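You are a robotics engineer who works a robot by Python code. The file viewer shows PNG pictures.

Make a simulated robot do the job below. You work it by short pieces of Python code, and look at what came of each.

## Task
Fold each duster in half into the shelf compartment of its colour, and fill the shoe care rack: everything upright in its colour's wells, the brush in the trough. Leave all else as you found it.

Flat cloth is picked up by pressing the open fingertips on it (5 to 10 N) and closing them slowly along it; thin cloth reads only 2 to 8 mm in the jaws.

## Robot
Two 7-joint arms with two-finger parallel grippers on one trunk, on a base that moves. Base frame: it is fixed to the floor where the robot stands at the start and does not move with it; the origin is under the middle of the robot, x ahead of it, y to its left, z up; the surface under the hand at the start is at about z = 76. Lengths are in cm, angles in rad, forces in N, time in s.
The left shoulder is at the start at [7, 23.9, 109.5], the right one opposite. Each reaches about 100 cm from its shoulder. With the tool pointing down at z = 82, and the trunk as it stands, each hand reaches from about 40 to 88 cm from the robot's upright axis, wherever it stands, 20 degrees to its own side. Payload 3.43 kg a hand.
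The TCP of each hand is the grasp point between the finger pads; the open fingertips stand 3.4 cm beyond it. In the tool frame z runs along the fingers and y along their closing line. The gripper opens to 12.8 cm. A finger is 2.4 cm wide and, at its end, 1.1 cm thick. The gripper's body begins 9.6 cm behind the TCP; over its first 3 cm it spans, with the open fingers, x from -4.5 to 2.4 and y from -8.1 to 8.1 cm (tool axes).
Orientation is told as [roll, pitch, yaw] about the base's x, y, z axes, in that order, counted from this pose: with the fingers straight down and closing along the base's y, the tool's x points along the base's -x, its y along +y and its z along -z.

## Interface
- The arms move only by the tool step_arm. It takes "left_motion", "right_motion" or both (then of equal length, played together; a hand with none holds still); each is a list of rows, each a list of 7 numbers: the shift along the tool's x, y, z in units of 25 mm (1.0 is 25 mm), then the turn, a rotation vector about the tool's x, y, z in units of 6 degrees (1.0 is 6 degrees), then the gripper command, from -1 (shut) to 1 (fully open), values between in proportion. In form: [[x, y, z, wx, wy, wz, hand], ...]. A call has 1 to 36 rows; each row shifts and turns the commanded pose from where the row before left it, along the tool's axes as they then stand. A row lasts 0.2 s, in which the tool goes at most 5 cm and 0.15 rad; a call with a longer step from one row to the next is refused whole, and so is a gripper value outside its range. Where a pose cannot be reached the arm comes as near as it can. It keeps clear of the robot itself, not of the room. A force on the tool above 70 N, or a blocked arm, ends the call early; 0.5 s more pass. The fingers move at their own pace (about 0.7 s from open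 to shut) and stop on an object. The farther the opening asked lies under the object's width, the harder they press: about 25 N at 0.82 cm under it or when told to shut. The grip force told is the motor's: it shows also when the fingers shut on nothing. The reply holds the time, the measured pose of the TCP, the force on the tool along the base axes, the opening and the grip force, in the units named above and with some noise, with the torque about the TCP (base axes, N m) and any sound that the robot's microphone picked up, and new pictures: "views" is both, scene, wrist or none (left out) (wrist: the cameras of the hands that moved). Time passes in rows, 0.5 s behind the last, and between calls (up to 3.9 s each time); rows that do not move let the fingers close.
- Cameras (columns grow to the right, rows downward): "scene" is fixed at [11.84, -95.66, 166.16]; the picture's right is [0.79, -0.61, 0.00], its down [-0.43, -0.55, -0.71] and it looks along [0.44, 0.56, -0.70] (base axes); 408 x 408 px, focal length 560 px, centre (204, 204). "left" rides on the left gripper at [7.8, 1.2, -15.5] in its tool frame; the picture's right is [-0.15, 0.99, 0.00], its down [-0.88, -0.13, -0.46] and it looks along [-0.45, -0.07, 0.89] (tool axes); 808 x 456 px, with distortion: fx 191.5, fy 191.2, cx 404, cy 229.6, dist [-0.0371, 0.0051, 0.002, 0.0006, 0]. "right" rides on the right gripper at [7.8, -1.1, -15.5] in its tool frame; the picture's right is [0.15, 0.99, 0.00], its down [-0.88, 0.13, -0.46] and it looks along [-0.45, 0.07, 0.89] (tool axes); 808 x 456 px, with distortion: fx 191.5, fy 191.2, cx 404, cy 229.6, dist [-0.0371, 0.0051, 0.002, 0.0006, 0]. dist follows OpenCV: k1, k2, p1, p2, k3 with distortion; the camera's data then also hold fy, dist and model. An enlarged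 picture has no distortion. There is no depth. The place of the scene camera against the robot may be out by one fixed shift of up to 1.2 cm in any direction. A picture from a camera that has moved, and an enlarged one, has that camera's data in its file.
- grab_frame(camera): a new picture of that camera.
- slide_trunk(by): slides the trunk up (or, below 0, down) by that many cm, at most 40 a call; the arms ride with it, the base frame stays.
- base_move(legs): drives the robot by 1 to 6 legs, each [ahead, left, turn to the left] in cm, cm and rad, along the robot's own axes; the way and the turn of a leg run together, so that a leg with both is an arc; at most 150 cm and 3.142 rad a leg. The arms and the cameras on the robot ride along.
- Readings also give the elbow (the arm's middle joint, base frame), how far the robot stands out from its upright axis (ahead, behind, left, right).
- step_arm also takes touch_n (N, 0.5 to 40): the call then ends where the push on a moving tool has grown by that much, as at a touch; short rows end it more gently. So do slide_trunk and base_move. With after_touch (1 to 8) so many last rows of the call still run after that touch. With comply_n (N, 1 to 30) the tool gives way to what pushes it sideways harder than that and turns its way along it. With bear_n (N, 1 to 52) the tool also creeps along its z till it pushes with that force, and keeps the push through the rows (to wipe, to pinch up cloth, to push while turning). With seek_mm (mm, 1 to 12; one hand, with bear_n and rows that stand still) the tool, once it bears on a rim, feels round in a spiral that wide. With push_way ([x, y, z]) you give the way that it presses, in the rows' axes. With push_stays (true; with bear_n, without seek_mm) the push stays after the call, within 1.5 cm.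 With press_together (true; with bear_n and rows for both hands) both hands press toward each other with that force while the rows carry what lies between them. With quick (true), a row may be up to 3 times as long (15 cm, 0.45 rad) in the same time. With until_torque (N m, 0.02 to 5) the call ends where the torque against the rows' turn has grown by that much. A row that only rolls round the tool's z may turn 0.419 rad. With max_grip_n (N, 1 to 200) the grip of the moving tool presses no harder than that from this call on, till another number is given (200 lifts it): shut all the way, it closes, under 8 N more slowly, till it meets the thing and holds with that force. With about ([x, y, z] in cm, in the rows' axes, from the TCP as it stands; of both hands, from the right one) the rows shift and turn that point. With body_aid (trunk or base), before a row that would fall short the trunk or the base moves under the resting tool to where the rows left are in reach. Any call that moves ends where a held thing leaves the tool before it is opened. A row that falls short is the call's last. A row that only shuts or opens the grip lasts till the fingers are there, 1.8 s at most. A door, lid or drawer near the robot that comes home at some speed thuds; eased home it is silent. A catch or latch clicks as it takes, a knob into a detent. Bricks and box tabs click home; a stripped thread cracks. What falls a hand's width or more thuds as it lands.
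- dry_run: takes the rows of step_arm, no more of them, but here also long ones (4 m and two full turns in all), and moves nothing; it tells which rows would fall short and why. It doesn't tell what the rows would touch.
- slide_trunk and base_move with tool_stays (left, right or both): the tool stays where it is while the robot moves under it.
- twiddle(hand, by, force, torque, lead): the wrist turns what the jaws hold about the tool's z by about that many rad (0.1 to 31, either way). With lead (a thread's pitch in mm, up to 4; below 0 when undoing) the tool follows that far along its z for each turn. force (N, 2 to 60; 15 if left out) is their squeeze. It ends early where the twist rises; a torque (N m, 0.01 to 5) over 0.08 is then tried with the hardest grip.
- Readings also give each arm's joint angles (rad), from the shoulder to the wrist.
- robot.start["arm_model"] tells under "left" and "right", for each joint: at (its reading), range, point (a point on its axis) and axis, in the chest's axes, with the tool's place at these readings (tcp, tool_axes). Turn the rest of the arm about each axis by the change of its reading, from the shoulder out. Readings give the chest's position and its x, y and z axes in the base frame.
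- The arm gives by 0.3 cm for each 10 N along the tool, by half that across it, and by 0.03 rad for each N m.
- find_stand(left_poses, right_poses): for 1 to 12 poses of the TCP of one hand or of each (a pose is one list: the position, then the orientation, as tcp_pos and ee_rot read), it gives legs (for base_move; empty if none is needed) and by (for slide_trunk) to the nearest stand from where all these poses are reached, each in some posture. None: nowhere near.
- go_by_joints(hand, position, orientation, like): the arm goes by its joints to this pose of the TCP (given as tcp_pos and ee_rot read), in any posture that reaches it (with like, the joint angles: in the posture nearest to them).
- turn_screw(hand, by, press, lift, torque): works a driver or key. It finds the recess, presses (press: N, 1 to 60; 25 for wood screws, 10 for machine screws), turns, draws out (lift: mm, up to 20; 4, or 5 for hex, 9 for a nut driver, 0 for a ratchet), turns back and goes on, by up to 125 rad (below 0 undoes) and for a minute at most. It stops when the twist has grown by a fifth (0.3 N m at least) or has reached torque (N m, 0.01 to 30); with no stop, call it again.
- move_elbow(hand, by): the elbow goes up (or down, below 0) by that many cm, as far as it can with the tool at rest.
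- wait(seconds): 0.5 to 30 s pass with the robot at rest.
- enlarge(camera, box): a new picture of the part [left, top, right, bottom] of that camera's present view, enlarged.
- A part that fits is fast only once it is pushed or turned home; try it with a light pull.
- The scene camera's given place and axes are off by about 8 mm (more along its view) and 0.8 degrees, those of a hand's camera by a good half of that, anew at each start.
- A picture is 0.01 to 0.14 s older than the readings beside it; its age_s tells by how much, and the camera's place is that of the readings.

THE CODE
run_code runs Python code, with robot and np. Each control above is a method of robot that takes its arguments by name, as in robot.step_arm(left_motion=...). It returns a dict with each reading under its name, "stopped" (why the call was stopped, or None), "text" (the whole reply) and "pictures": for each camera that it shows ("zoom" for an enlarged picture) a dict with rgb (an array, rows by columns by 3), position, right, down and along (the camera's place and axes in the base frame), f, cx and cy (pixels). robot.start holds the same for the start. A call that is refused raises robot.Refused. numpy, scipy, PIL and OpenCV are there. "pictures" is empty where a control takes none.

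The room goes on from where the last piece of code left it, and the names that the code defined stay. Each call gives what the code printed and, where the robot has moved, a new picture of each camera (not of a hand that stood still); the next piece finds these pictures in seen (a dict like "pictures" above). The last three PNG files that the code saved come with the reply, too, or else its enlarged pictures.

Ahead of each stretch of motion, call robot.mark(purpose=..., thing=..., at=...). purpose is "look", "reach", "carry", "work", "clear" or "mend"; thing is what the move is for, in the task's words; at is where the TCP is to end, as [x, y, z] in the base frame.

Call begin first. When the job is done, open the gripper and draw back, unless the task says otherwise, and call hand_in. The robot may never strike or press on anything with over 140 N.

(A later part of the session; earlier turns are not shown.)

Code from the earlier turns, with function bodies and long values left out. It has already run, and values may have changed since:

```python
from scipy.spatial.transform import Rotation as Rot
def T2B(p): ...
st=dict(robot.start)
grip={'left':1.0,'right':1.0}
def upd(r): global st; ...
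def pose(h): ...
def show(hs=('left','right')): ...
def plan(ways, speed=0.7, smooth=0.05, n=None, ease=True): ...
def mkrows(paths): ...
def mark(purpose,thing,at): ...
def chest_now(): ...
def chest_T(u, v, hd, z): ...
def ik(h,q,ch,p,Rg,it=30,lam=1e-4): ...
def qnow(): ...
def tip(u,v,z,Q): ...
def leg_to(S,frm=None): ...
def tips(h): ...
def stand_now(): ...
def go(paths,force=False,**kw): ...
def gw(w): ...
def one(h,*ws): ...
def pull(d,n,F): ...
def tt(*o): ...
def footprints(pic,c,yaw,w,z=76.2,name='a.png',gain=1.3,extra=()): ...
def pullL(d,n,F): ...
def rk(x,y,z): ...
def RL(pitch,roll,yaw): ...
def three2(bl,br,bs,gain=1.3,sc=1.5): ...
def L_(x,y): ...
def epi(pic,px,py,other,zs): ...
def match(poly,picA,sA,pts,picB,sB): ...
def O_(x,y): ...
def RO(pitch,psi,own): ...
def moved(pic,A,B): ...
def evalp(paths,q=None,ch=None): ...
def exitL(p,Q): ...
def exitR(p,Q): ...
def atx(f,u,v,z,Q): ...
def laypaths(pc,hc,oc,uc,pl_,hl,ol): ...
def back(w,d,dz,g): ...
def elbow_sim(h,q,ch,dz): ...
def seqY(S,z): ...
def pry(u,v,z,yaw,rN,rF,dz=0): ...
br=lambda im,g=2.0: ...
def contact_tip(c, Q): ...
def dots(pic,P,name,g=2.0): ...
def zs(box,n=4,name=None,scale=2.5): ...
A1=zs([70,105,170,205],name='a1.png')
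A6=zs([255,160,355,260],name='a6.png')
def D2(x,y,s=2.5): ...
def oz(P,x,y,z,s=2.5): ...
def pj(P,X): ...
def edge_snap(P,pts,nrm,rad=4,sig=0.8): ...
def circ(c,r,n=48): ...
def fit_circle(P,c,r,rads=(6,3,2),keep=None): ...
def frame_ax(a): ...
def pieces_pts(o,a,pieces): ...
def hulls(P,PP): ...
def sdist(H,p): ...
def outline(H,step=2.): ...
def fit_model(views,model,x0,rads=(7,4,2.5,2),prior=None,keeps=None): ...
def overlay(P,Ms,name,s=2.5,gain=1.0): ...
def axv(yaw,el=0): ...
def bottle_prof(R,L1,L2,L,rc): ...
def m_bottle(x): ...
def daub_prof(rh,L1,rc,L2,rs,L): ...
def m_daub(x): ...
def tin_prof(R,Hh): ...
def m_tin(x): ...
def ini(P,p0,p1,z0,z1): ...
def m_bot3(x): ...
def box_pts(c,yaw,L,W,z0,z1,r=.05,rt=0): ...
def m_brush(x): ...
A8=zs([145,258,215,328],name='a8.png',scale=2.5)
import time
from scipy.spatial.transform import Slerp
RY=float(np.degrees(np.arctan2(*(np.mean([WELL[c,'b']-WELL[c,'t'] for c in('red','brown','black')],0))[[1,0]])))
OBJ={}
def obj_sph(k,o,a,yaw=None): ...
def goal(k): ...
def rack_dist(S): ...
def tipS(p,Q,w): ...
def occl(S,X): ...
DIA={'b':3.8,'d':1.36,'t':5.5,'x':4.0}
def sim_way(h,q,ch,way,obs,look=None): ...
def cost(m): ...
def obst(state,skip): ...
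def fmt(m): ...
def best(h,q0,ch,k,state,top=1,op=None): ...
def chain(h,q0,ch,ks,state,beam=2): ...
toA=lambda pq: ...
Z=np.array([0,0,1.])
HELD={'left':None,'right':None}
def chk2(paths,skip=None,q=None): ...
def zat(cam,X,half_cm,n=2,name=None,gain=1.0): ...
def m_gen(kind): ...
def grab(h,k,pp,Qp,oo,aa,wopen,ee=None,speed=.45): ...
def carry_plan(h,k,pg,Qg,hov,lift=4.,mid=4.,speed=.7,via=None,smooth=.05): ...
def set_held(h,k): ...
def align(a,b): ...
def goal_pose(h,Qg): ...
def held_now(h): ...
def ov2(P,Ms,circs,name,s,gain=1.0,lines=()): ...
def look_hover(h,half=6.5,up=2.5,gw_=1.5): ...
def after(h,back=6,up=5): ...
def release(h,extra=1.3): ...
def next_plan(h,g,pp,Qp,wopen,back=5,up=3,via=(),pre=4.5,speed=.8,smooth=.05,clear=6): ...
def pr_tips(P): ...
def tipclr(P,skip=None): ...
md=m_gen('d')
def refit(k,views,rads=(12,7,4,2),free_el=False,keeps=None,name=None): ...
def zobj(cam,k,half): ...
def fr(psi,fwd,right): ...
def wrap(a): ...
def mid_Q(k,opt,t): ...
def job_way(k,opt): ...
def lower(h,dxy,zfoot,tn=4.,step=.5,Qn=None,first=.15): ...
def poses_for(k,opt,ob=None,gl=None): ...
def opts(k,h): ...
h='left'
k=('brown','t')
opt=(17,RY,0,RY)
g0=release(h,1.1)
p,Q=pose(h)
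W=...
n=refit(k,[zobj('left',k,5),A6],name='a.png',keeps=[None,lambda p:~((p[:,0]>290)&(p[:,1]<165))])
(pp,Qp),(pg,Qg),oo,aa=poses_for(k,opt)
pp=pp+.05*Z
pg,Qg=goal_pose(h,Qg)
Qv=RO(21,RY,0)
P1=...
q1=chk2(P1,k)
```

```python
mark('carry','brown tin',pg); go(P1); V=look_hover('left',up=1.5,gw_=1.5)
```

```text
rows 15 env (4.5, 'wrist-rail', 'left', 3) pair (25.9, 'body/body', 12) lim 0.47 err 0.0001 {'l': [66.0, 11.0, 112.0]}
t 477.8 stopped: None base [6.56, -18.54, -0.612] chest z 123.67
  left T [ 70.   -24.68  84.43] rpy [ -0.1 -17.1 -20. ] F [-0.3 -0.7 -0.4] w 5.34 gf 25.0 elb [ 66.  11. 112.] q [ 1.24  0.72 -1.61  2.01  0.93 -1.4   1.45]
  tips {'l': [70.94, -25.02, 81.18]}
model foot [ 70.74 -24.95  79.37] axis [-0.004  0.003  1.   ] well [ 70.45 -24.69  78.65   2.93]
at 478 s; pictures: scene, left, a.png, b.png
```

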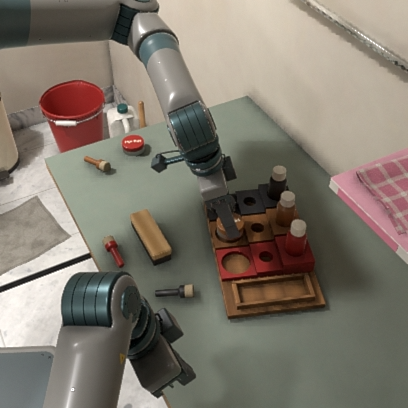

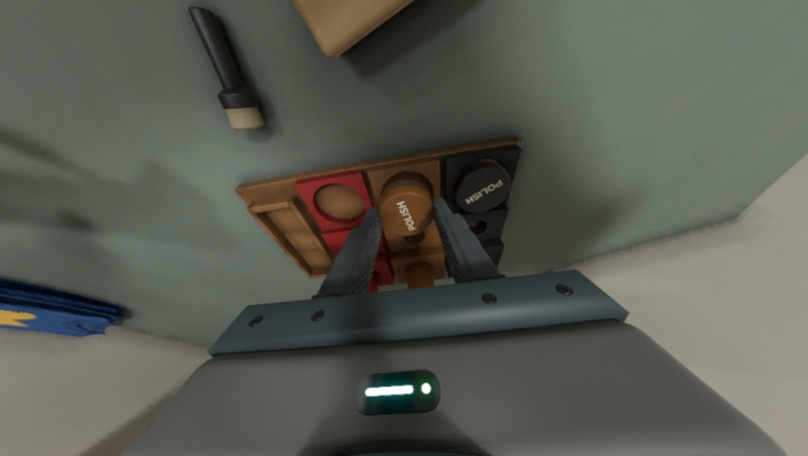

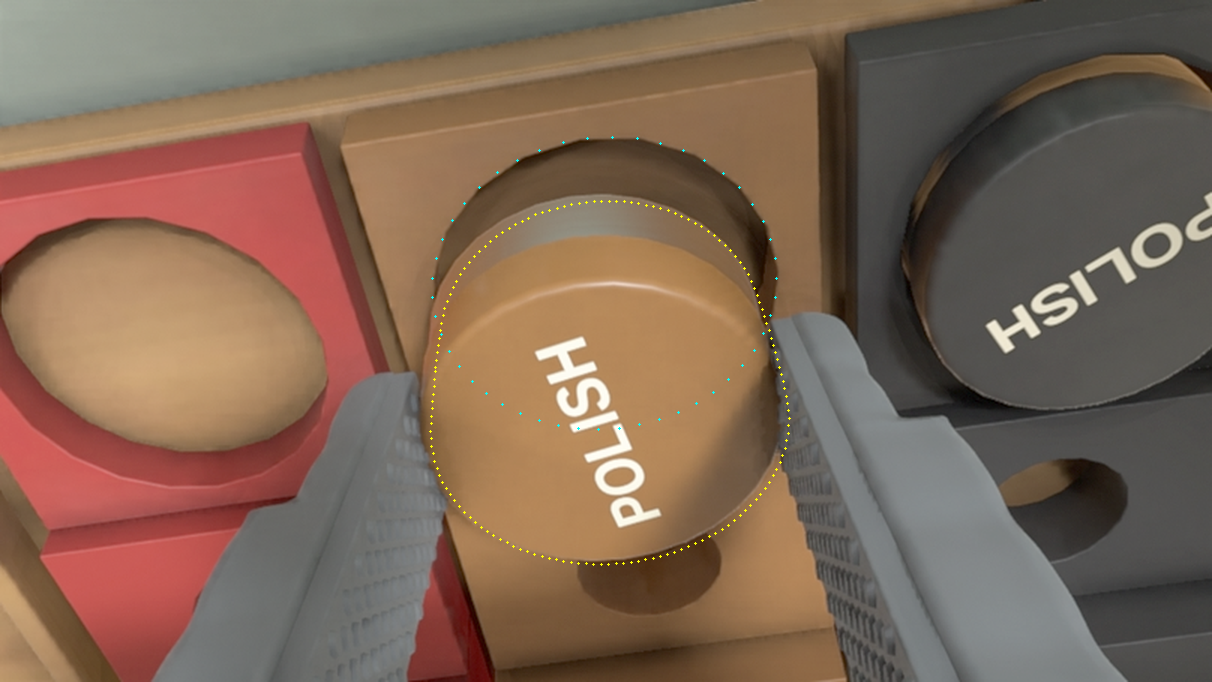

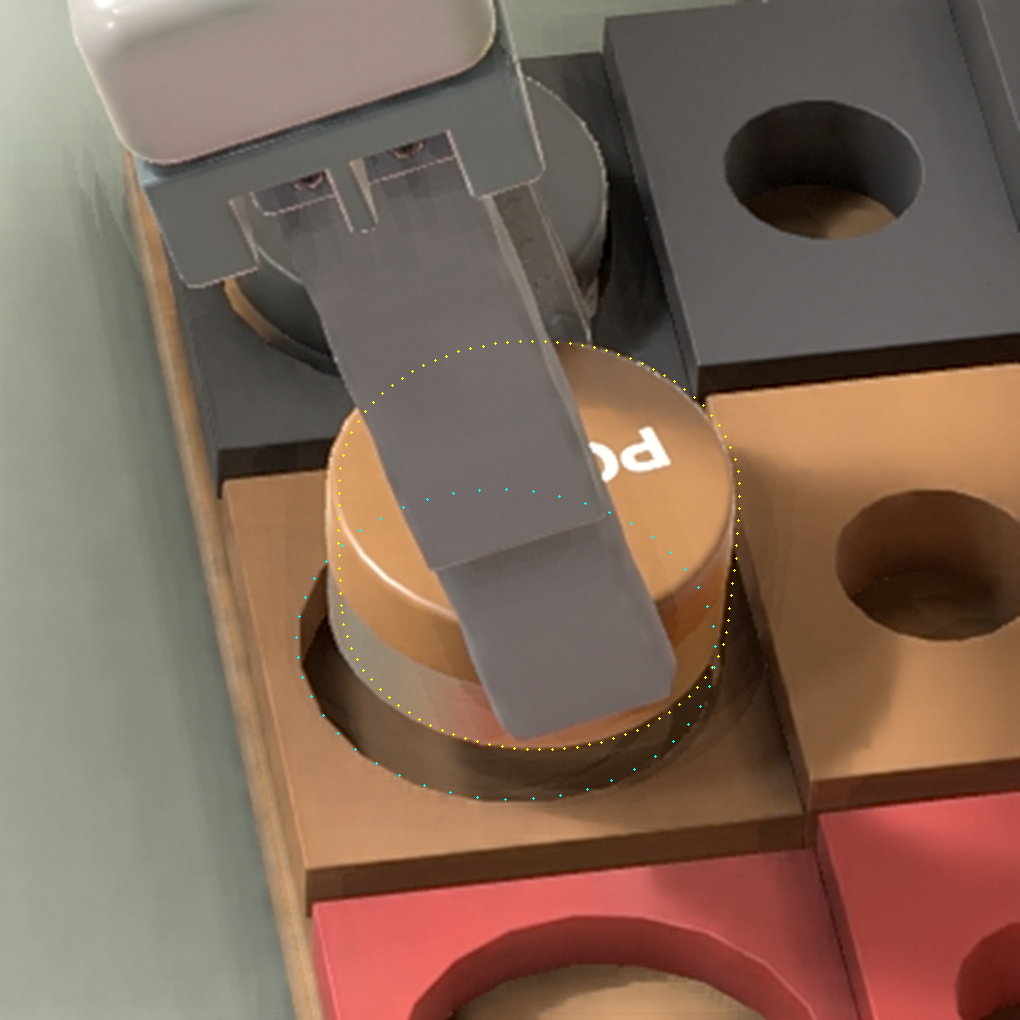

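```python
r=lower('left',fr(RY,-.24,-.25),77.4,step=.4,first=.05)
s_=dict(OBJ); s_[k]=goal(k); q0=ik(h,qnow()[h],chest_now(),pose(h)[0]+6*Z,pose(h)[1])[0]
t0=time.time()
print('here'); b1,s2=chain('left',q0,chest_now(),[('red','t'),('brown','d')],s_,beam=2)
for S_ in [(1,-16,-22,123.6),(9.7,-17,-25,112),(1,-16,-22,114)]:
    ch=chest_T(*S_); ch=(ch[0]+ch[1]@[.95,.3,0],ch[1]); print(S_)
    q1=b1[1][0][3]; s1=dict(s_); s1['red','t']=goal(('red','t'))
    b2,s2=chain('left',q1,ch,[('brown','d')],s1,beam=2)
print(time.time()-t0)
```

```text
rows 7 env (14.4, 'body-table', 'left', 6) pair (26.4, 'body/body', 0) lim 0.50 err 0.0000 {'l': [66.0, 11.0, 111.0]}
t 479.6 stopped: None base [6.56, -18.54, -0.612] chest z 123.61
  left T [ 69.95 -24.33  82.54] rpy [ -0.1 -17.1 -20. ] F [-0.2 -0.6 -0.1] w 5.34 gf 24.7 elb [ 66.  12. 112.] q [ 1.22  0.73 -1.64  2.    0.9  -1.37  1.45]
  tips {'l': [70.89, -24.68, 79.29]}
foot [ 70.69 -24.61  77.48] [-0.004  0.003  1.   ]
here
   ('red', 't') (10.0, 5.0, 180.0, -20.3) lim 0.21 q4 1.81 q6 1.03 env (10.8, 'cam-shelf') it 4.22 body 20.80 trav 4.77 occ 1.71 q [ 1.6  0.5 -1.8  1.9  1.3 -1.3 -1.6]
   ('brown', 'd') (25.0, 0.0, -45.0, -1.0) lim 0.04 q4 2.01 q6 0.43 env (6.3, 'body-table') it 2.90 body 21.80 trav 5.86 occ 11.79 q [ 1.4  1.  -2.4  2.3 -0.6 -1.1 -1.1]
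  total 15.0
(1, -16, -22, 123.6)
   ('brown', 'd') (25.0, 0.0, -45.0, -1.0) lim 0.21 q4 1.77 q6 0.45 env (6.3, 'body-table') it 2.90 body 23.20 trav 5.08 occ 11.79 q [ 1.3  0.9 -2.   2.1 -0.5 -0.8 -1.2]
  total 6.2
(9.7, -17, -25, 112)
   ('brown', 'd') (45.0, 0.0, -65.0, -1.0) lim 0.00 q4 2.10 q6 0.41 env (8.6, 'body-table') it 4.34 body 23.40 trav 6.37 occ 12.85 q [ 1.7  1.2 -1.8  2.3  1.  -0.6 -2.5]
  total 10.0
(1, -16, -22, 114)
   ('brown', 'd') (45.0, 0.0, -65.0, -1.0) lim 0.20 q4 1.79 q6 0.37 env (8.6, 'body-table') it 4.90 body 23.60 trav 5.53 occ 12.85 q [ 1.7  1.  -1.8  2.   1.3 -0.5 -2.8]
  total 6.8
33.478071212768555
at 480 s; pictures: scene, left
```

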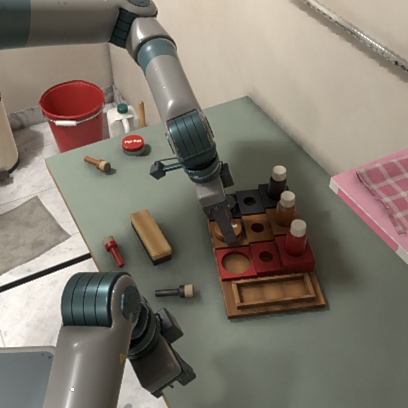

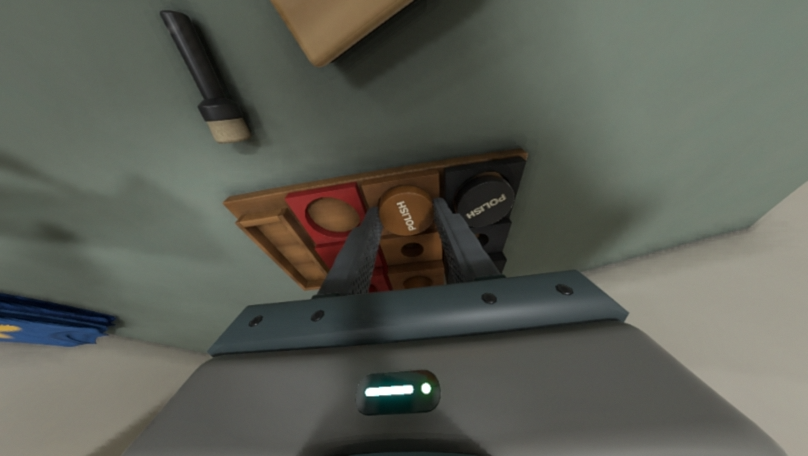

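```python
t0=time.time()
def opts(k,h):
    if k[1] in'bd': return [(th,own,hh,dn) for th in(25,36) for own in(0,180) for hh in((-60,-45,-25) if h=='left' else(-20,5,30)) for dn in(0,1,-1)]
    if k[1]=='t': return [(th,ps,own,RY) for th in(12,20) for ps in(-70,-45,-20) for own in(0,)]
    y=OBJ[k]['yaw']; return [(th,y+a,own,RY) for a in(0,-180) for own in(0,180) for th in(10,18)]
for S_ in [(0.6,-12.9,-25,123.6),(0,-17,-15,123.6)]:
    ch=chest_T(*S_); ch=(ch[0]+ch[1]@[.95,.3,0],ch[1]); print(S_)
    b2,s2=chain('left',q0,ch,[('red','t'),('brown','d')],s_,beam=2)
    b3,s3=chain('right',qnow()['right'],ch,[('black','d'),('red','d'),('brush','x')],s2,beam=2)
    b3,s3=chain('right',qnow()['right'],ch,[('brush','x'),('red','d'),('black','d')],s2,beam=1)
print(time.time()-t0)
```

```text
(0.6, -12.9, -25, 123.6)
   ('red', 't') (12.0, -20.0, 0.0, -20.3) lim 0.34 q4 1.50 q6 0.98 env (13.1, 'body-table') it 4.22 body 19.40 trav 3.65 occ 1.70 q [ 1.4  0.5 -1.5  1.6  1.2 -1.5  1.3]
   ('brown', 'd') (25.0, 0.0, -45.0, -1.0) lim 0.16 q4 1.77 q6 0.48 env (6.3, 'body-table') it 2.89 body 22.70 trav 5.39 occ 11.79 q [ 1.3  0.9 -1.9  2.1 -0.4 -0.8 -1.3]
  total 10.8
   ('black', 'd') (36.0, 180.0, 5.0, -1.0) lim 0.11 q4 1.24 q6 0.86 env (6.2, 'cam-table') it 2.66 body 5.40 trav 4.66 occ 3.27 q [ 0.7 -0.1 -1.   1.6 -0.1 -1.1  0.7]
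   ('red', 'd') (25.0, 0.0, -20.0, 0.0) lim 0.30 q4 1.42 q6 1.15 env (6.2, 'body-table') it 2.82 body 9.10 trav 3.71 occ 8.59 q [ 1.5 -0.1 -2.2  1.7  0.2 -1.6 -0.9]
   ('brush', 'x') (18.0, 88.7, 0.0, -20.3) lim 0.30 q4 1.16 q6 1.42 env (7.3, 'wrist-shelf') it 3.31 body 12.00 trav 2.96 occ 0.95 q [ 1.1  0.1 -1.1  1.4  0.8 -1.7  0.9]
  total 13.8
   ('brush', 'x') (10.0, 88.7, 0.0, -20.3) lim 0.18 q4 0.97 q6 1.46 env (4.0, 'wrist-shelf') it 5.28 body 12.20 trav 3.55 occ 0.95 q [ 1.2  0.1 -1.2  1.2  1.  -1.7  0.9]
   ('red', 'd') (36.0, 0.0, 5.0, 1.0) lim 0.41 q4 1.41 q6 0.83 env (9.0, 'body-table') it 3.93 body 13.90 trav 3.43 occ 3.34 q [ 1.1  0.4 -1.6  1.9  0.1 -1.  -1.8]
   ('black', 'd') (25.0, 180.0, 30.0, -1.0) lim 0.17 q4 1.15 q6 0.52 env (2.0, 'cam-table') it 1.39 body 3.30 trav 3.38 occ 2.12 q [ 0.5 -0.1 -0.6  1.5  0.6 -0.8 -0.4]
  total 15.9
(0, -17, -15, 123.6)
   ('red', 't') (12.0, -20.0, 0.0, -20.3) lim 0.43 q4 1.40 q6 1.02 env (13.1, 'body-table') it 4.22 body 17.70 trav 3.30 occ 1.70 q [ 1.4  0.3 -1.6  1.5  1.2 -1.5  1.2]
   ('brown', 'd') (25.0, 0.0, -45.0, -1.0) lim 0.29 q4 1.66 q6 0.45 env (6.3, 'body-table') it 2.89 body 21.10 trav 5.28 occ 11.79 q [ 1.2  0.8 -1.8  2.  -0.4 -0.7 -1.4]
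  total 8.8
   ('black', 'd') (36.0, 180.0, 5.0, -1.0) lim 0.12 q4 1.34 q6 0.97 env (6.2, 'cam-table') it 2.66 body 7.10 trav 4.43 occ 3.26 q [ 0.7  0.  -1.1  1.7 -0.1 -1.2  0.8]
   ('red', 'd') (36.0, 0.0, 5.0, 1.0) lim 0.54 q4 1.68 q6 0.72 env (9.0, 'body-table') it 3.21 body 10.80 trav 3.69 occ 3.34 q [ 1.3  0.5 -1.8  2.   0.1 -1.2 -1.5]
   ('brush', 'x') (18.0, 88.7, 0.0, -20.3) lim 0.11 q4 1.34 q6 1.36 env (7.3, 'wrist-shelf') it 3.31 body 11.70 trav 3.06 occ 0.95 q [ 1.   0.2 -0.8  1.5  0.6 -1.9  0.9]
  total 15.9
   ('brush', 'x') (10.0, 88.7, 0.0, -20.3) lim 0.21 q4 1.19 q6 1.47 env (4.0, 'wrist-shelf') it 5.28 body 13.40 trav 3.27 occ 0.95 q [ 1.2  0.2 -1.1  1.3  1.  -1.7  1. ]
   ('red', 'd') (36.0, 0.0, 5.0, 1.0) lim 0.35 q4 1.56 q6 0.84 env (9.0, 'body-table') it 3.93 body 15.40 trav 3.36 occ 3.34 q [ 1.2  0.5 -1.7  2.   0.1 -1.2 -1.7]
   ('black', 'd') (25.0, 180.0, 30.0, -1.0) lim 0.11 q4 1.29 q6 0.49 env (2.0, 'cam-table') it 1.39 body 5.00 trav 3.33 occ 2.12 q [ 0.5  0.  -0.6  1.6  0.5 -0.7 -0.1]
  total 15.5
56.501200675964355
at 480 s; pictures: none, as the robot has not moved
```

```python
h='left'; p,Q=pose(h)
mark('clear','brown tin',p+9*Z); g0=release(h,1.1)
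P1=plan(one(h,(p+4*Z,Q,g0),(p+9*Z+T2B([-1,2,0]),Q,gw(7.2))),speed=.7); chk2(P1); go(P1)
k=('red','t'); opt=(14,-25,0,RY)
(pp,Qp),(pg,Qg),oo,aa=poses_for(k,opt)
mark('reach','red tin',pp); leg=leg_to((0,-17,-15)); print(leg)
r=upd(robot.base_move(legs=[leg])); show(); print(np.round(stand_now(),1),tips('left').round(1),tips('right').round(1))
P1=plan(one(h,(pp+8*Z+T2B([0,-2,0]),Qp,gw(8.3)),(pp+4.5*Z,Qp,gw(8.3))),speed=.8,smooth=.08); chk2(P1); print(tipclr(P1)); go(P1)
n=refit(k,[zobj('left',k,5),A1],name='a.png')
```

```text
released ('brown', 't') 6.56 [-0.4 -0.3 -0.5]
{'env': (15.4, 'body-table', 'left', 0), 'pair': (26.3, 'body/body', 1), 'lim': 0.38, 'err': 0.0, 'q6': 1.38, 'dq': 0.05, 'body': 23.0} rows 5
{'left': {'hand': (4.9, 'finger', 0), 'tips': (0.8, 0)}}
rows 5 env (15.4, 'body-table', 'left', 0) pair (26.3, 'body/body', 1) lim 0.38 err 0.0000 {'l': [66.0, 14.0, 116.0]}
t 481.6 stopped: None base [6.56, -18.54, -0.612] chest z 123.56
  left T [ 68.99 -22.18  91.5 ] rpy [ -0.1 -17.1 -20. ] F [-0.4 -0.8  0.8] w 7.21 gf 0.1 elb [ 67.  14. 116.] q [ 1.35  0.8  -1.57  2.15  1.05 -1.48  1.46]
  tips {'l': [69.93, -22.52, 88.25]}
[-9.146724178982899, -3.2079702978026288, 0.17566768700141766]
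t 483.4 stopped: None base [-3.58, -16.51, -0.438] chest z 123.58
  left T [ 59.19 -11.63  91.41] rpy [ -0.1 -17.  -10.1] F [0.2 0.3 0.4] w 7.21 gf 0.1 elb [ 50.  24. 117.] q [ 1.35  0.8  -1.57  2.15  1.06 -1.49  1.46]
  right T [ 40.69 -48.4   92.69] rpy [  0.3 -21.9   9.2] F [ 0.5  0.1 -0.7] w 0.0 gf 20.0 elb [ 15. -78. 105.] q [ 0.87  0.86 -1.02  2.44  0.95 -1.66  0.91]
[ -0.7 -16.9 -15.1] [ 60.2 -11.8  88.2] [ 41.9 -48.2  89.5]
{'env': (17.5, 'body-table', 'left', 8), 'pair': (27.6, 'body/body', 0), 'lim': 0.37, 'err': 0.0, 'q6': 1.06, 'dq': 0.16, 'body': 24.0} rows 9
{'left': {'hand': (8.7, 'finger', 8), 'tips': (4.0, 8)}}
[8.5, 8.3, 8.9, 10.5, 8.1, 7.0, 6.0, 4.6, 4.0]
rows 9 env (17.5, 'body-table', 'left', 8) pair (27.6, 'body/body', 0) lim 0.37 err 0.0000 {'l': [37.0, 39.0, 119.0]}
t 486.0 stopped: None base [-3.57, -16.52, -0.438] chest z 123.44
  left T [64.17 13.53 85.45] rpy [  0.1 -13.8 -24.7] F [ 0.8  0.5 -0.3] w 8.25 gf 0.0 elb [ 37.  40. 119.] q [ 1.24  1.3  -1.59  1.92  1.24 -1.07  0.54]
  tips {'l': [64.9, 13.19, 82.15]}
('red', 't') o [64.57 13.07 76.04] d [ 0.02 -0.3   0.04] [] was [] res 0.32
at 486 s; pictures: scene, right, left, a.png
```

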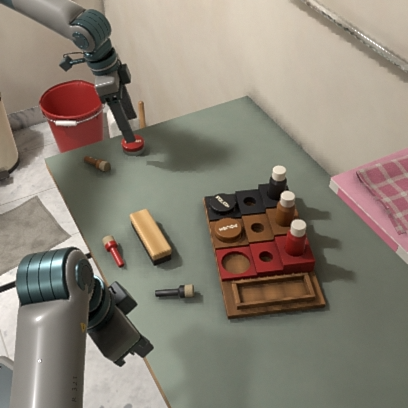

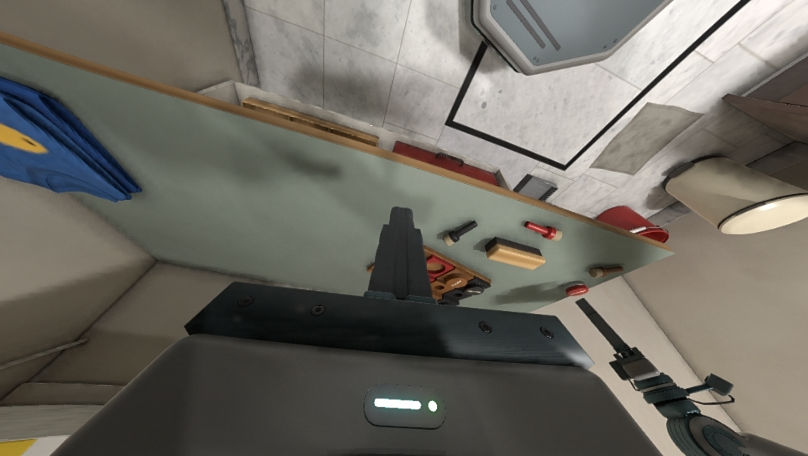

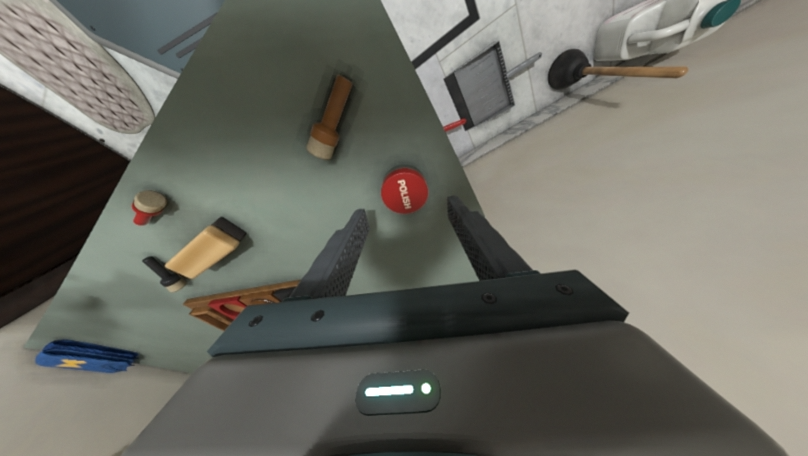

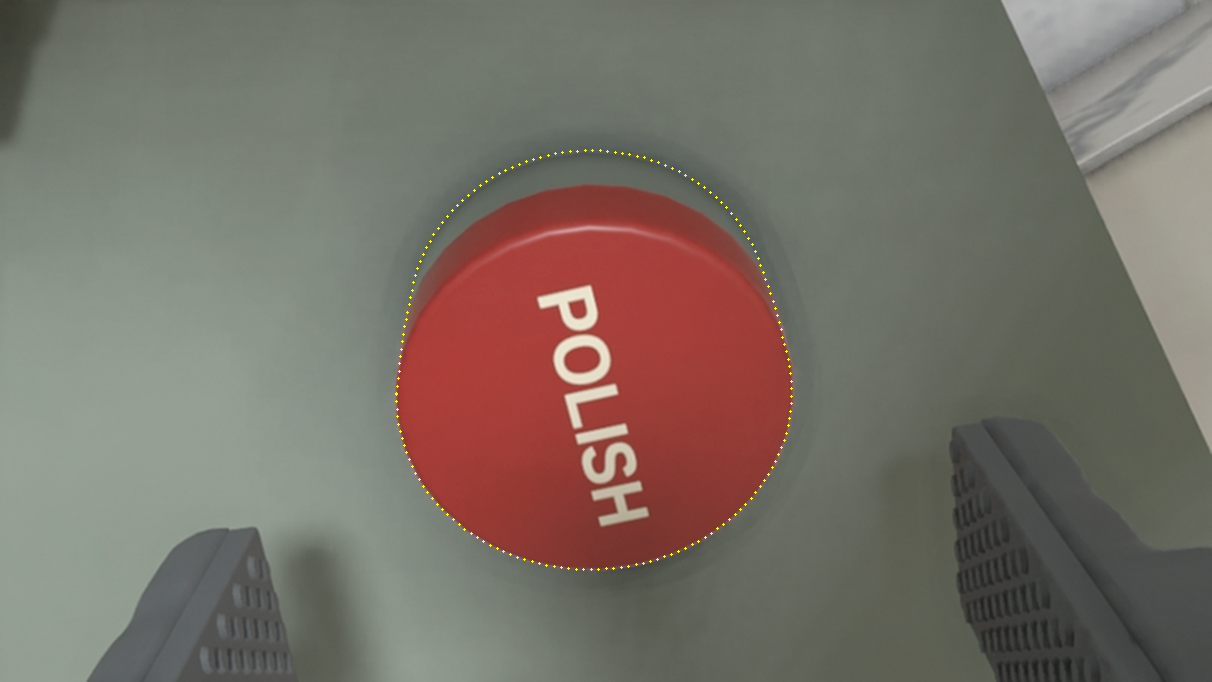

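```python
n['o'][2]=76.0; OBJ[k]=n
(pp,Qp),(pg,Qg),oo,aa=poses_for(k,opt); pp=pp+.05*Z
mark('reach','red tin',pp); grab(h,k,pp,Qp,oo,aa,8.0); set_held(h,k); pg,Qg=goal_pose(h,Qg); print(tips(h).round(2))
P1=carry_plan(h,k,pg,Qg,1.0,lift=4,mid=2.5,via=[(*tip(65,-6,85.3,Qg),-1),(*tip(66.5,-27,85.3,Qg),-1)],smooth=.035,speed=.75); q1=chk2(P1,k); pr_tips(P1)
mark('carry','red tin',pg); go(P1); V=look_hover('left',up=1.5,gw_=1.5)
```

```text
{'env': (13.1, 'body-table', 'left', 3), 'pair': (51.5, 'upper/body', 2), 'lim': 0.61, 'err': 0.0, 'q6': 0.99, 'dq': 0.03, 'body': 28.0} rows 4
{'left': {'hand': (6.0, 'finger', 3), 'tips': (1.5, 3)}}
rows 4 env (13.1, 'body-table', 'left', 3) pair (51.5, 'upper/body', 2) lim 0.61 err 0.0001 {'l': [38.0, 39.0, 117.0]}
t 487.4 stopped: None base [-3.57, -16.52, -0.438] chest z 123.51
  left T [64.22 13.29 81.11] rpy [ -0.3 -14.4 -25.3] F [ 0.6  0.3 -0.1] w 8.07 gf 0.1 elb [ 38.  39. 118.] q [ 1.2   1.26 -1.66  1.86  1.18 -0.96  0.55]
  tips {'l': [64.97, 12.92, 77.82]}
t 488.4 stopped: None base [-3.57, -16.51, -0.438] chest z 123.51
  left T [64.2  13.26 81.12] rpy [ -0.1 -14.3 -25.2] F [0.9 0.6 0.8] w 5.4 gf 24.9 elb [ 38.  39. 118.] q [ 1.2   1.26 -1.66  1.87  1.18 -0.97  0.56]
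[64.96 12.9  77.83]
{'env': (14.2, 'body-table', 'left', 0), 'pair': (20.5, 'wrist/body', 16), 'lim': 0.53, 'err': 0.0, 'q6': 1.0, 'dq': 0.1, 'body': 18.0} rows 17
{'left': {'hand': (6.2, 'finger', 16), 'tips': (2.3, 16), 'hl': [0.9, 3.1, 4.4, 5.0, 5.6, 6.3, 6.9, 7.2, 6.5, 5.2, 4.5, 3.6, 3.0, 2.9, 3.1, 1.9, 1.0]}}
[[65, 13, 79], [65, 12, 81], [65, 10, 82], [65, 6, 83], [65, 3, 84], [65, 0, 84], [65, -4, 85], [65, -7, 85], [65, -11, 85], [66, -14, 85], [66, -18, 85], [66, -21, 85], [66, -25, 85], [67, -28, 85], [68, -31, 84], [68, -32, 82], [68, -32, 81]]
rows 17 env (14.2, 'body-table', 'left', 0) pair (20.5, 'wrist/body', 16) lim 0.53 err 0.0002 {'l': [54.0, 3.0, 113.0]}
t 493.1 stopped: None base [-3.57, -16.52, -0.438] chest z 123.5
  left T [ 67.19 -32.08  84.49] rpy [ -0.1 -14.6 -20.7] F [-0.1  0.3 -0.1] w 5.4 gf 24.5 elb [ 54.   3. 113.] q [ 1.31  0.3  -1.6   1.47  1.1  -1.33  1.13]
  tips {'l': [67.99, -32.39, 81.2]}
model foot [ 67.6  -32.24  79.37] axis [-0.004  0.003  1.   ] well [ 67.73 -32.22  78.62   2.94]
at 493 s; pictures: scene, left, a.png, b.png
```

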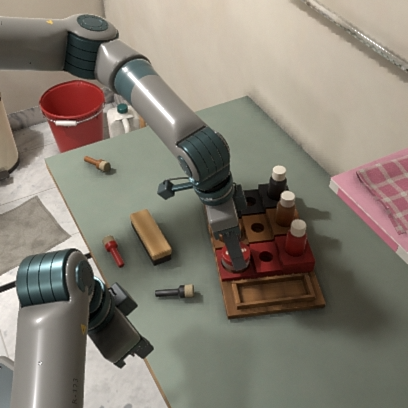

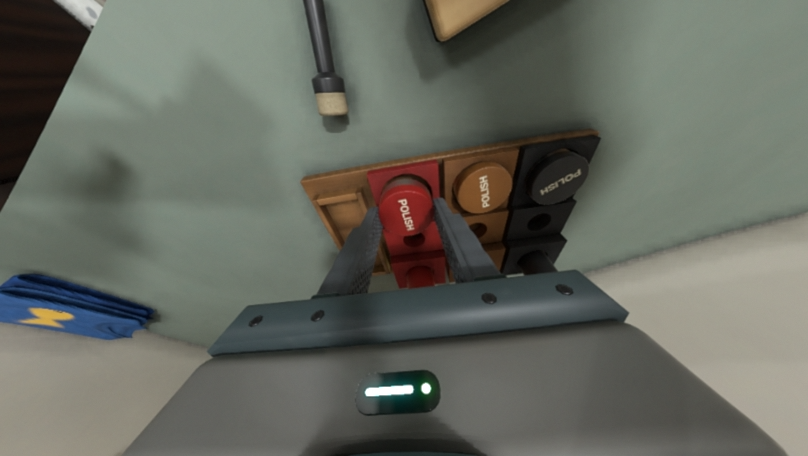

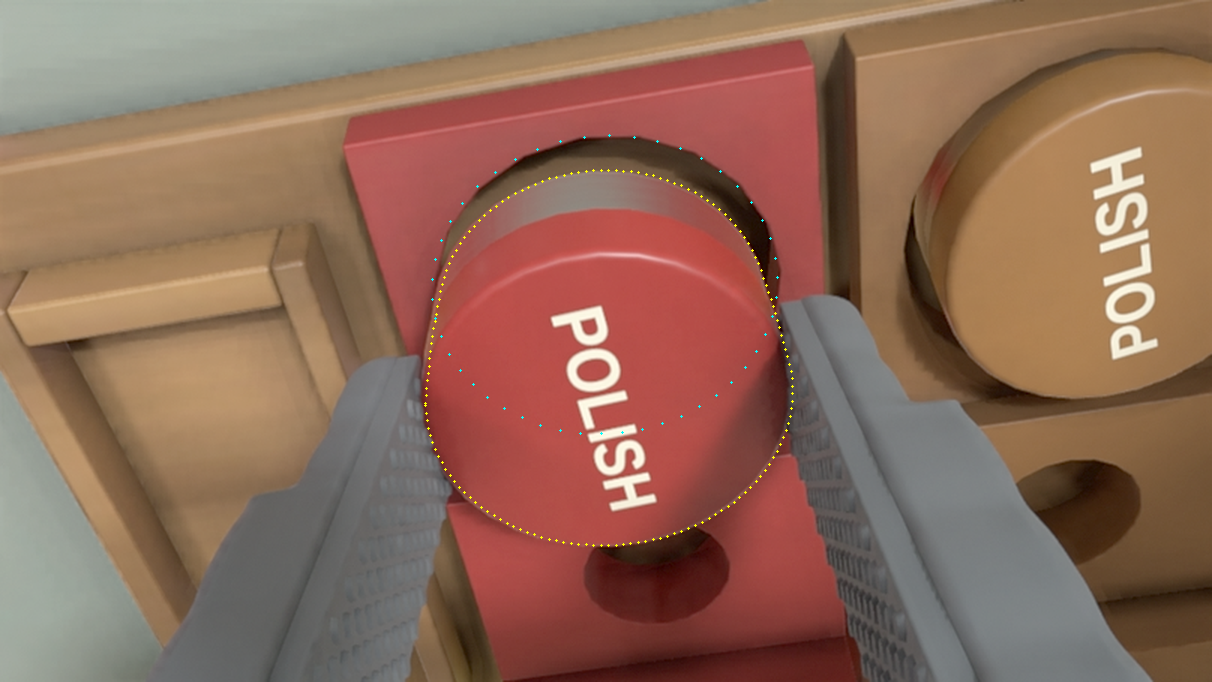

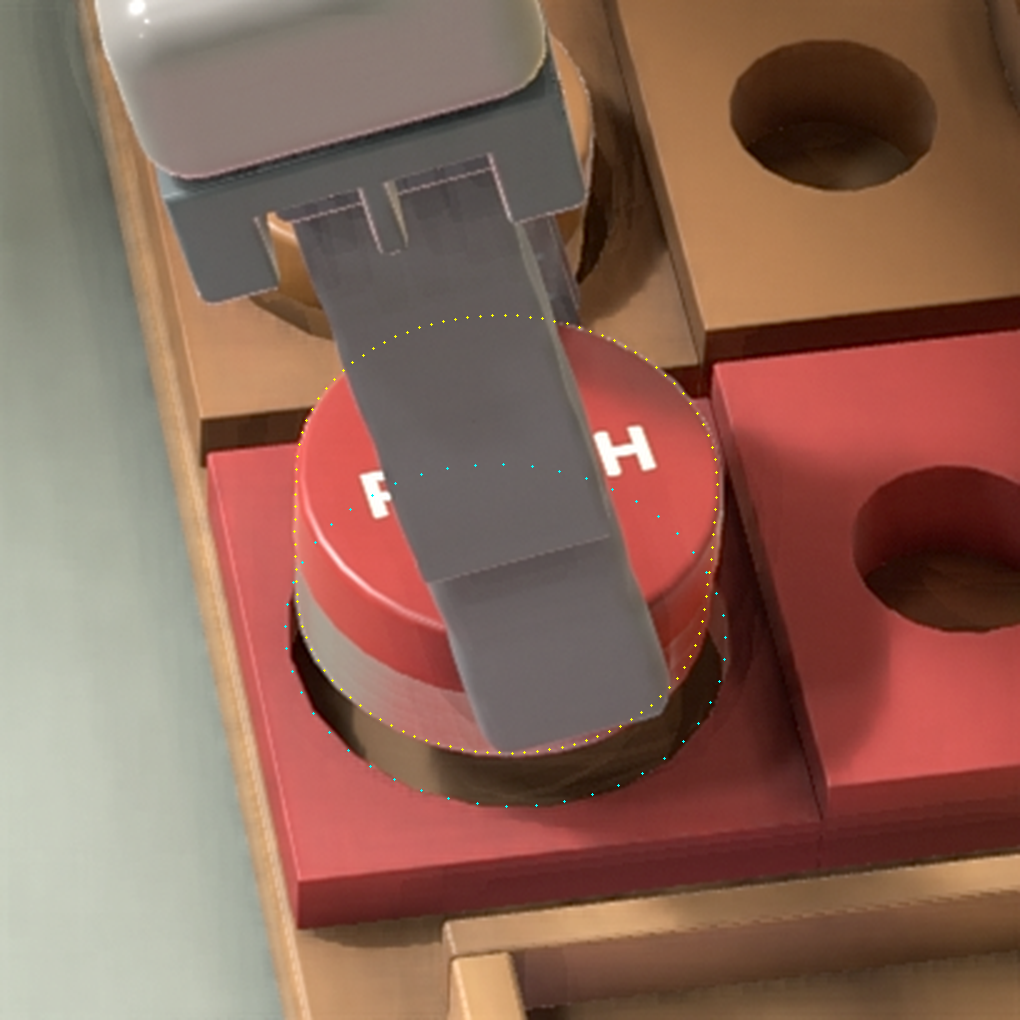

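```python
r=lower('left',[.14,.06],77.45,step=.4,first=.1)
nb=refit(('black','d'),[zobj('left',('black','d'),8),A8],free_el=True,name='a.png')
def opts(k,h):
    if k[1] in'bd': return [(th,own,hh,dn) for th in(25,32,40) for own in(0,180) for hh in((-60,-45,-25) if h=='left' else(-20,5,30)) for dn in(0,1,-1)]
    y=OBJ[k]['yaw']; return [(th,y+a,own,RY) for a in(0,-180) for own in(0,180) for th in(10,18)]
s_=dict(OBJ); s_[k]=goal(k); q0=ik(h,qnow()[h],chest_now(),pose(h)[0]+6*Z,pose(h)[1])[0]
for r in best('left',q0,chest_now(),('brown','d'),s_,8): print(r[0],r[1],fmt(r[3]),r[2].round(1))
```

```text
rows 6 env (14.6, 'body-table', 'left', 5) pair (20.5, 'wrist/body', 4) lim 0.69 err 0.0000 {'l': [54.0, 2.0, 111.0]}
t 494.8 stopped: None base [-3.57, -16.52, -0.438] chest z 123.5
  left T [ 67.48 -31.98  82.58] rpy [ -0.1 -14.6 -20.7] F [ 0.3  0.1 -0.5] w 5.4 gf 24.9 elb [ 54.   3. 112.] q [ 1.28  0.3  -1.6   1.44  1.08 -1.3   1.12]
  tips {'l': [68.28, -32.28, 79.29]}
foot [ 67.89 -32.14  77.46] [-0.004  0.003  1.   ]
('black', 'd') o [ 57.36 -33.91  77.71] d [0.12 0.18 0.11] [152.  -7.] was [151.9  -7. ] res 0.23
5.28 (25.0, 0.0, -45.0, -1.0) lim 0.33 q4 1.64 q6 0.44 env (6.3, 'body-table') it 2.89 body 21.00 trav 5.28 occ 11.79 [ 1.2  0.8 -1.8  1.9 -0.4 -0.6 -1.4]
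5.29 (25.0, 0.0, -25.0, -1.0) lim 0.31 q4 1.71 q6 0.59 env (6.3, 'body-table') it 2.89 body 20.30 trav 5.29 occ 9.35 [ 1.3  0.6 -2.   2.  -0.2 -1.3 -1.2]
5.46 (32.0, 0.0, -45.0, -1.0) lim 0.32 q4 1.68 q6 0.42 env (8.1, 'body-table') it 3.60 body 21.10 trav 5.46 occ 11.50 [ 1.3  0.8 -1.9  2.  -0.1 -0.6 -1.5]
5.49 (32.0, 180.0, -45.0, -1.0) lim 0.38 q4 1.67 q6 0.45 env (4.8, 'cam-table') it 3.60 body 20.50 trav 5.49 occ 11.50 [ 1.1  0.9 -1.5  2.   0.1 -0.6  1.2]
5.63 (32.0, 0.0, -25.0, -1.0) lim 0.32 q4 1.74 q6 0.42 env (8.1, 'body-table') it 3.59 body 20.70 trav 5.63 occ 8.80 [ 1.4  0.6 -2.   2.  -0.  -1.2 -1.3]
6.03 (32.0, 0.0, -45.0, 0.0) lim 0.27 q4 1.68 q6 0.42 env (8.1, 'body-table') it 3.60 body 21.10 trav 5.70 occ 11.50 [ 1.4  0.8 -2.   2.  -0.2 -0.7 -1.4]
6.22 (32.0, 0.0, -25.0, 0.0) lim 0.26 q4 1.74 q6 0.42 env (8.1, 'body-table') it 3.59 body 20.60 trav 5.77 occ 8.80 [ 1.5  0.6 -2.1  2.  -0.  -1.2 -1.2]
6.23 (40.0, 180.0, -60.0, -1.0) lim 0.43 q4 1.56 q6 0.28 env (7.9, 'cam-table') it 4.40 body 20.30 trav 5.80 occ 12.66 [ 1.2  0.9 -1.6  1.8  0.9 -0.4  0.4]
at 495 s; pictures: scene, left, a.png
```

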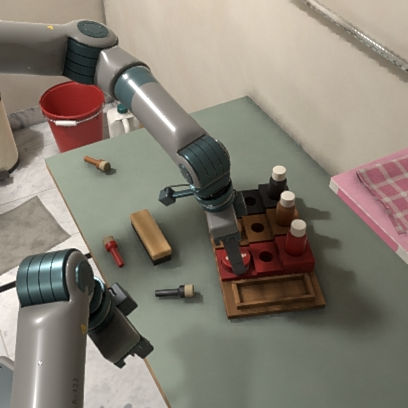

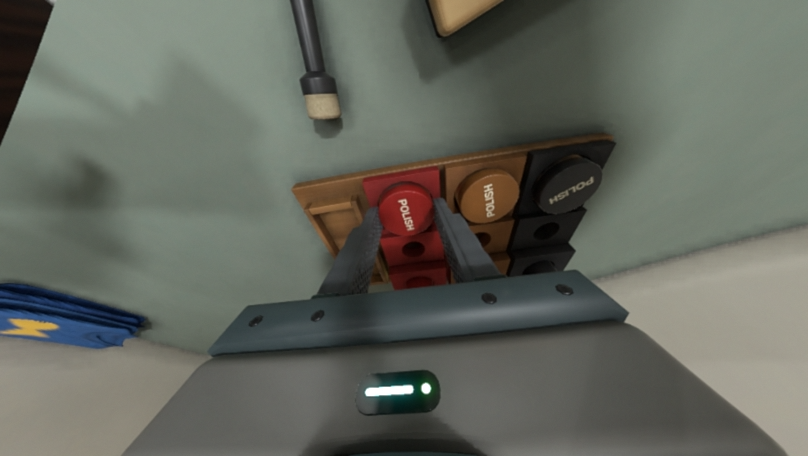

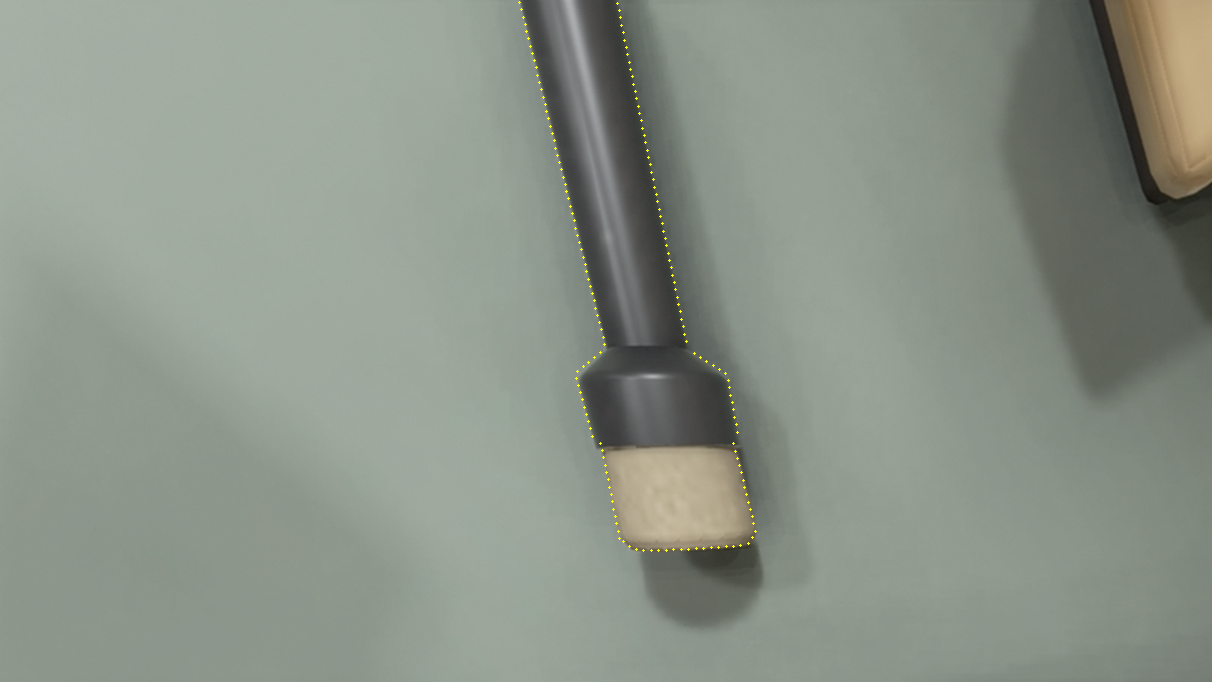

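```python
OBJ['black','d']=nb; nb['o'][2]=77.62
k=('brown','d'); opt=(26,0,-32,-1)
(pp,Qp),(pg,Qg),oo,aa=poses_for(k,opt); p,Q=pose(h)
mark('clear','red tin',p+6*Z); g0=release(h,1.1)
W=one(h,(p+6*Z,Q,g0),(pp+9*Z+T2B([2,-7,0]),Qp,gw(4.5)),(pp+3.5*Z,Qp,gw(4.2)))
P1=plan(W,speed=.8,smooth=.05); q1=chk2(P1); print(tipclr(P1)); assert min(tipclr(P1)[2:-2])>2
mark('reach','brown dauber',pp); go(P1)
n=refit(k,[zobj('left',k,5),A1],free_el=True,name='a.png')
```

```text
released ('red', 't') 6.6 [-0.   0.8 -0.4]
{'env': (14.6, 'body-table', 'left', 16), 'pair': (20.7, 'wrist/body', 0), 'lim': 0.32, 'err': 0.0, 'q6': 0.65, 'dq': 0.2, 'body': 18.0} rows 17
{'left': {'hand': (5.1, 'finger', 0), 'tips': (0.9, 0)}}
[0.9, 2.8, 4.3, 4.9, 5.7, 6.6, 6.9, 6.3, 5.9, 6.6, 8.5, 9.4, 7.4, 5.5, 4.0, 3.4, 3.0]
rows 17 env (14.6, 'body-table', 'left', 16) pair (20.7, 'wrist/body', 0) lim 0.32 err 0.0001 {'l': [28.0, 44.0, 121.0]}
t 500.3 stopped: None base [-3.57, -16.51, -0.438] chest z 123.54
  left T [52.85 14.04 83.43] rpy [  0.1 -25.4 -64.5] F [-0.3 -0.6  0.1] w 4.26 gf 0.1 elb [ 28.  45. 121.] q [ 1.15  1.54 -1.72  2.1   1.4  -0.66 -0.32]
  tips {'l': [53.49, 12.72, 80.36]}
('brown', 'd') o [55.73  8.15 77.71] d [-0.05 -0.18  0.12] [115.7  -6.4] was [115.5  -6.5] res 0.27
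at 500 s; pictures: scene, left, a.png
```

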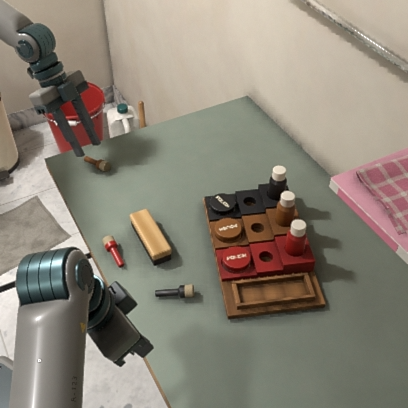

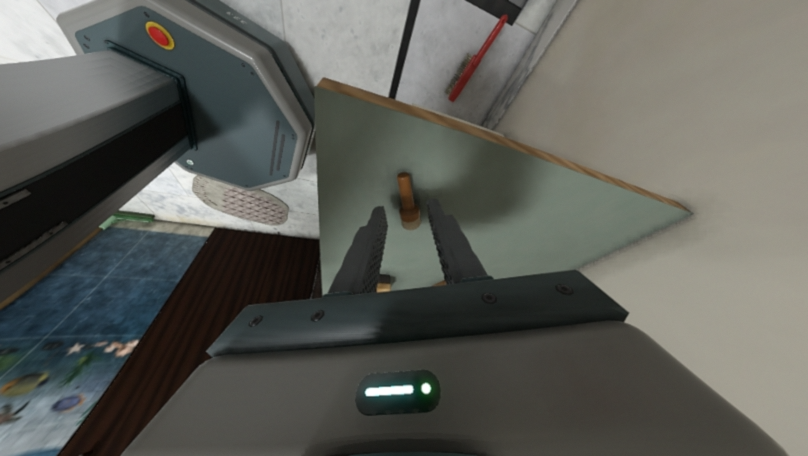

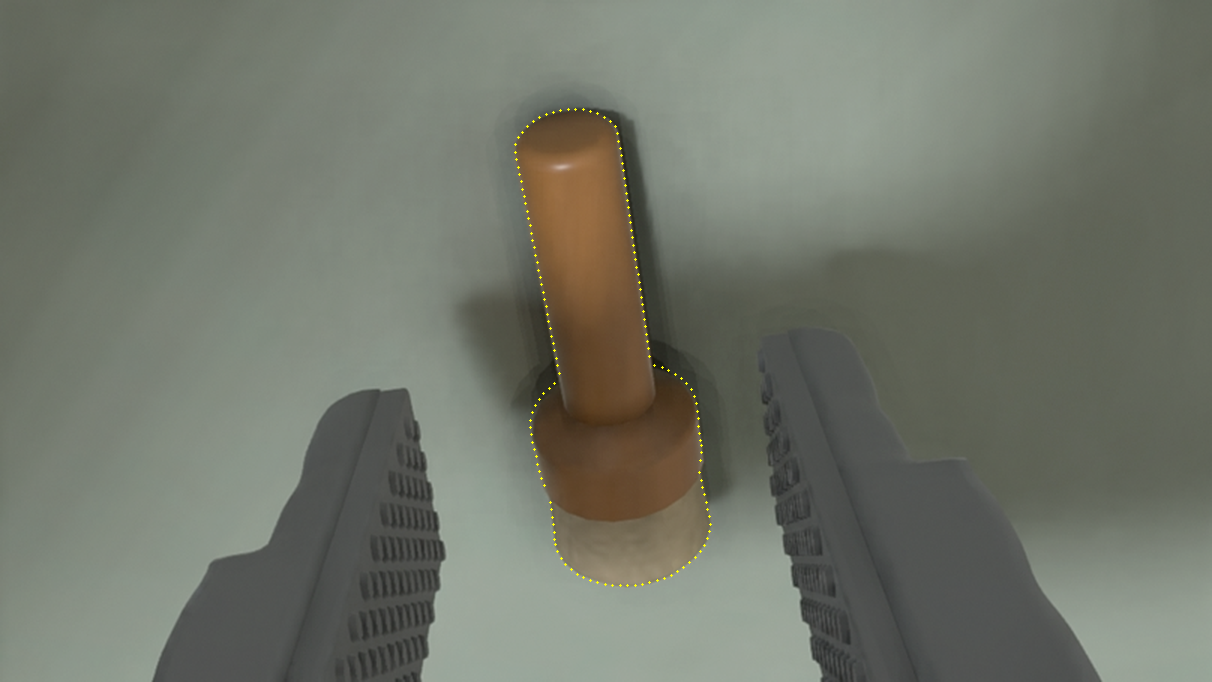

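```python
def grab_low(h,k,pp,Qp,oo,aa,wopen):
    p,Q=pose(h); n_=7; sl=Slerp([0,1],Rot.from_matrix([Q,Qp]))
    P={h:[(np.r_[(p+(pp-p)*min(1,2*i/n_))[:2],p[2]+(pp[2]-p[2])*i/n_],sl(min(1,2*i/n_)).as_matrix(),grip[h]) for i in range(1,n_+1)]}
    go(P,touch_n=3.5)
    r=upd(robot.step_arm(**{h+'_motion':[[0,0,0,0,0,0,-1]]})); grip[h]=-1; show((h,)); print(tips(h).round(2))
    w=st[h+'_grip_width']; assert abs(w-DIA[k[1]]+.1)<.45,w
    HELD[h]=dict(k=k,oo=oo.copy(),aa=aa.copy())
n['o'][2]=77.64; OBJ[k]=n
(pp,Qp),(pg,Qg),oo,aa=poses_for(k,opt); pp=pp-.3*T2B(np.r_[n['a'][:2],0])-.05*Z
mark('reach','brown dauber',pp); grab_low(h,k,pp,Qp,oo,aa,4.2); set_held(h,k); pg,Qg=goal_pose(h,Qg)
ZG=zobj('left',k,5); ov2(ZG,[md(*held_now(h))],[],'a.png',1.5,1.4)
a_=pose(h)[0]+4*Z; b_=pg+5*Z
P1=carry_plan(h,k,pg,Qg,1.0,lift=4,mid=2.5,via=[(a_*.67+b_*.33+2.5*Z,mid_Q(k,opt,.33),-1),(a_*.33+b_*.67+2.5*Z,mid_Q(k,opt,.67),-1)],smooth=.025,speed=.9); q1=chk2(P1,k); print(q1[h].round(2)); pr_tips(P1); print(robot.dry_run(**mkrows(P1))['text'])
```

```text
rows 7 env (11.0, 'body-table', 'left', 6) pair (53.5, 'upper/body', 5) lim 0.42 err 0.0001 {'l': [30.0, 44.0, 120.0]}
t 502.2 stopped: None base [-3.57, -16.52, -0.438] chest z 123.55
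  left T [53.04 13.91 79.67] rpy [ -0.3 -26.3 -64.4] F [-0.8 -0.6 -0.7] w 4.26 gf 0.0 elb [ 29.  44. 120.] q [ 1.09  1.49 -1.75  2.04  1.36 -0.56 -0.32]
  tips {'l': [53.68, 12.55, 76.62]}
t 502.7 stopped: None base [-3.57, -16.51, -0.438] chest z 123.55
  left T [53.08 13.89 79.66] rpy [ -0.3 -26.3 -64.1] F [0.1 0.3 0.3] w 1.26 gf 24.6 elb [ 29.  44. 120.] q [ 1.09  1.49 -1.75  2.04  1.36 -0.56 -0.32]
[53.73 12.53 76.61]
{'env': (9.1, 'body-table', 'left', 24), 'pair': (27.1, 'body/body', 22), 'lim': 0.36, 'err': 0.0, 'q6': 0.55, 'dq': 0.13, 'body': 21.0} rows 25
{'left': {'hand': (5.5, 'finger', 24), 'tips': (1.5, 0), 'hl': [1.2, 3.6, 4.7, 5.4, 6.0, 6.7, 7.4, 7.9, 8.0, 7.4, 7.0, 7.0, 7.4, 7.6, 6.4, 5.4, 4.4, 3.6, 3.0, 2.4, 2.1, 2.2, 2.8, 1.6, 0.6]}}
[ 1.19  0.61 -1.85  1.75 -0.3  -0.91 -1.32]
[[54, 12, 78], [54, 12, 80], [55, 10, 81], [56, 8, 82], [57, 6, 83], [58, 4, 83], [59, 3, 84], [61, 1, 85], [62, -1, 85], [63, -3, 86], [64, -5, 86], [65, -7, 86], [66, -9, 86], [67, -10, 87], [68, -12, 87], [69, -14, 87], [70, -16, 87], [71, -18, 87], [72, -19, 87], [73, -21, 87], [74, -23, 88], [75, -24, 88], [76, -26, 87], [76, -27, 86], [77, -27, 85]]
every row is in reach
at 503 s; pictures: scene, left, a.png
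```

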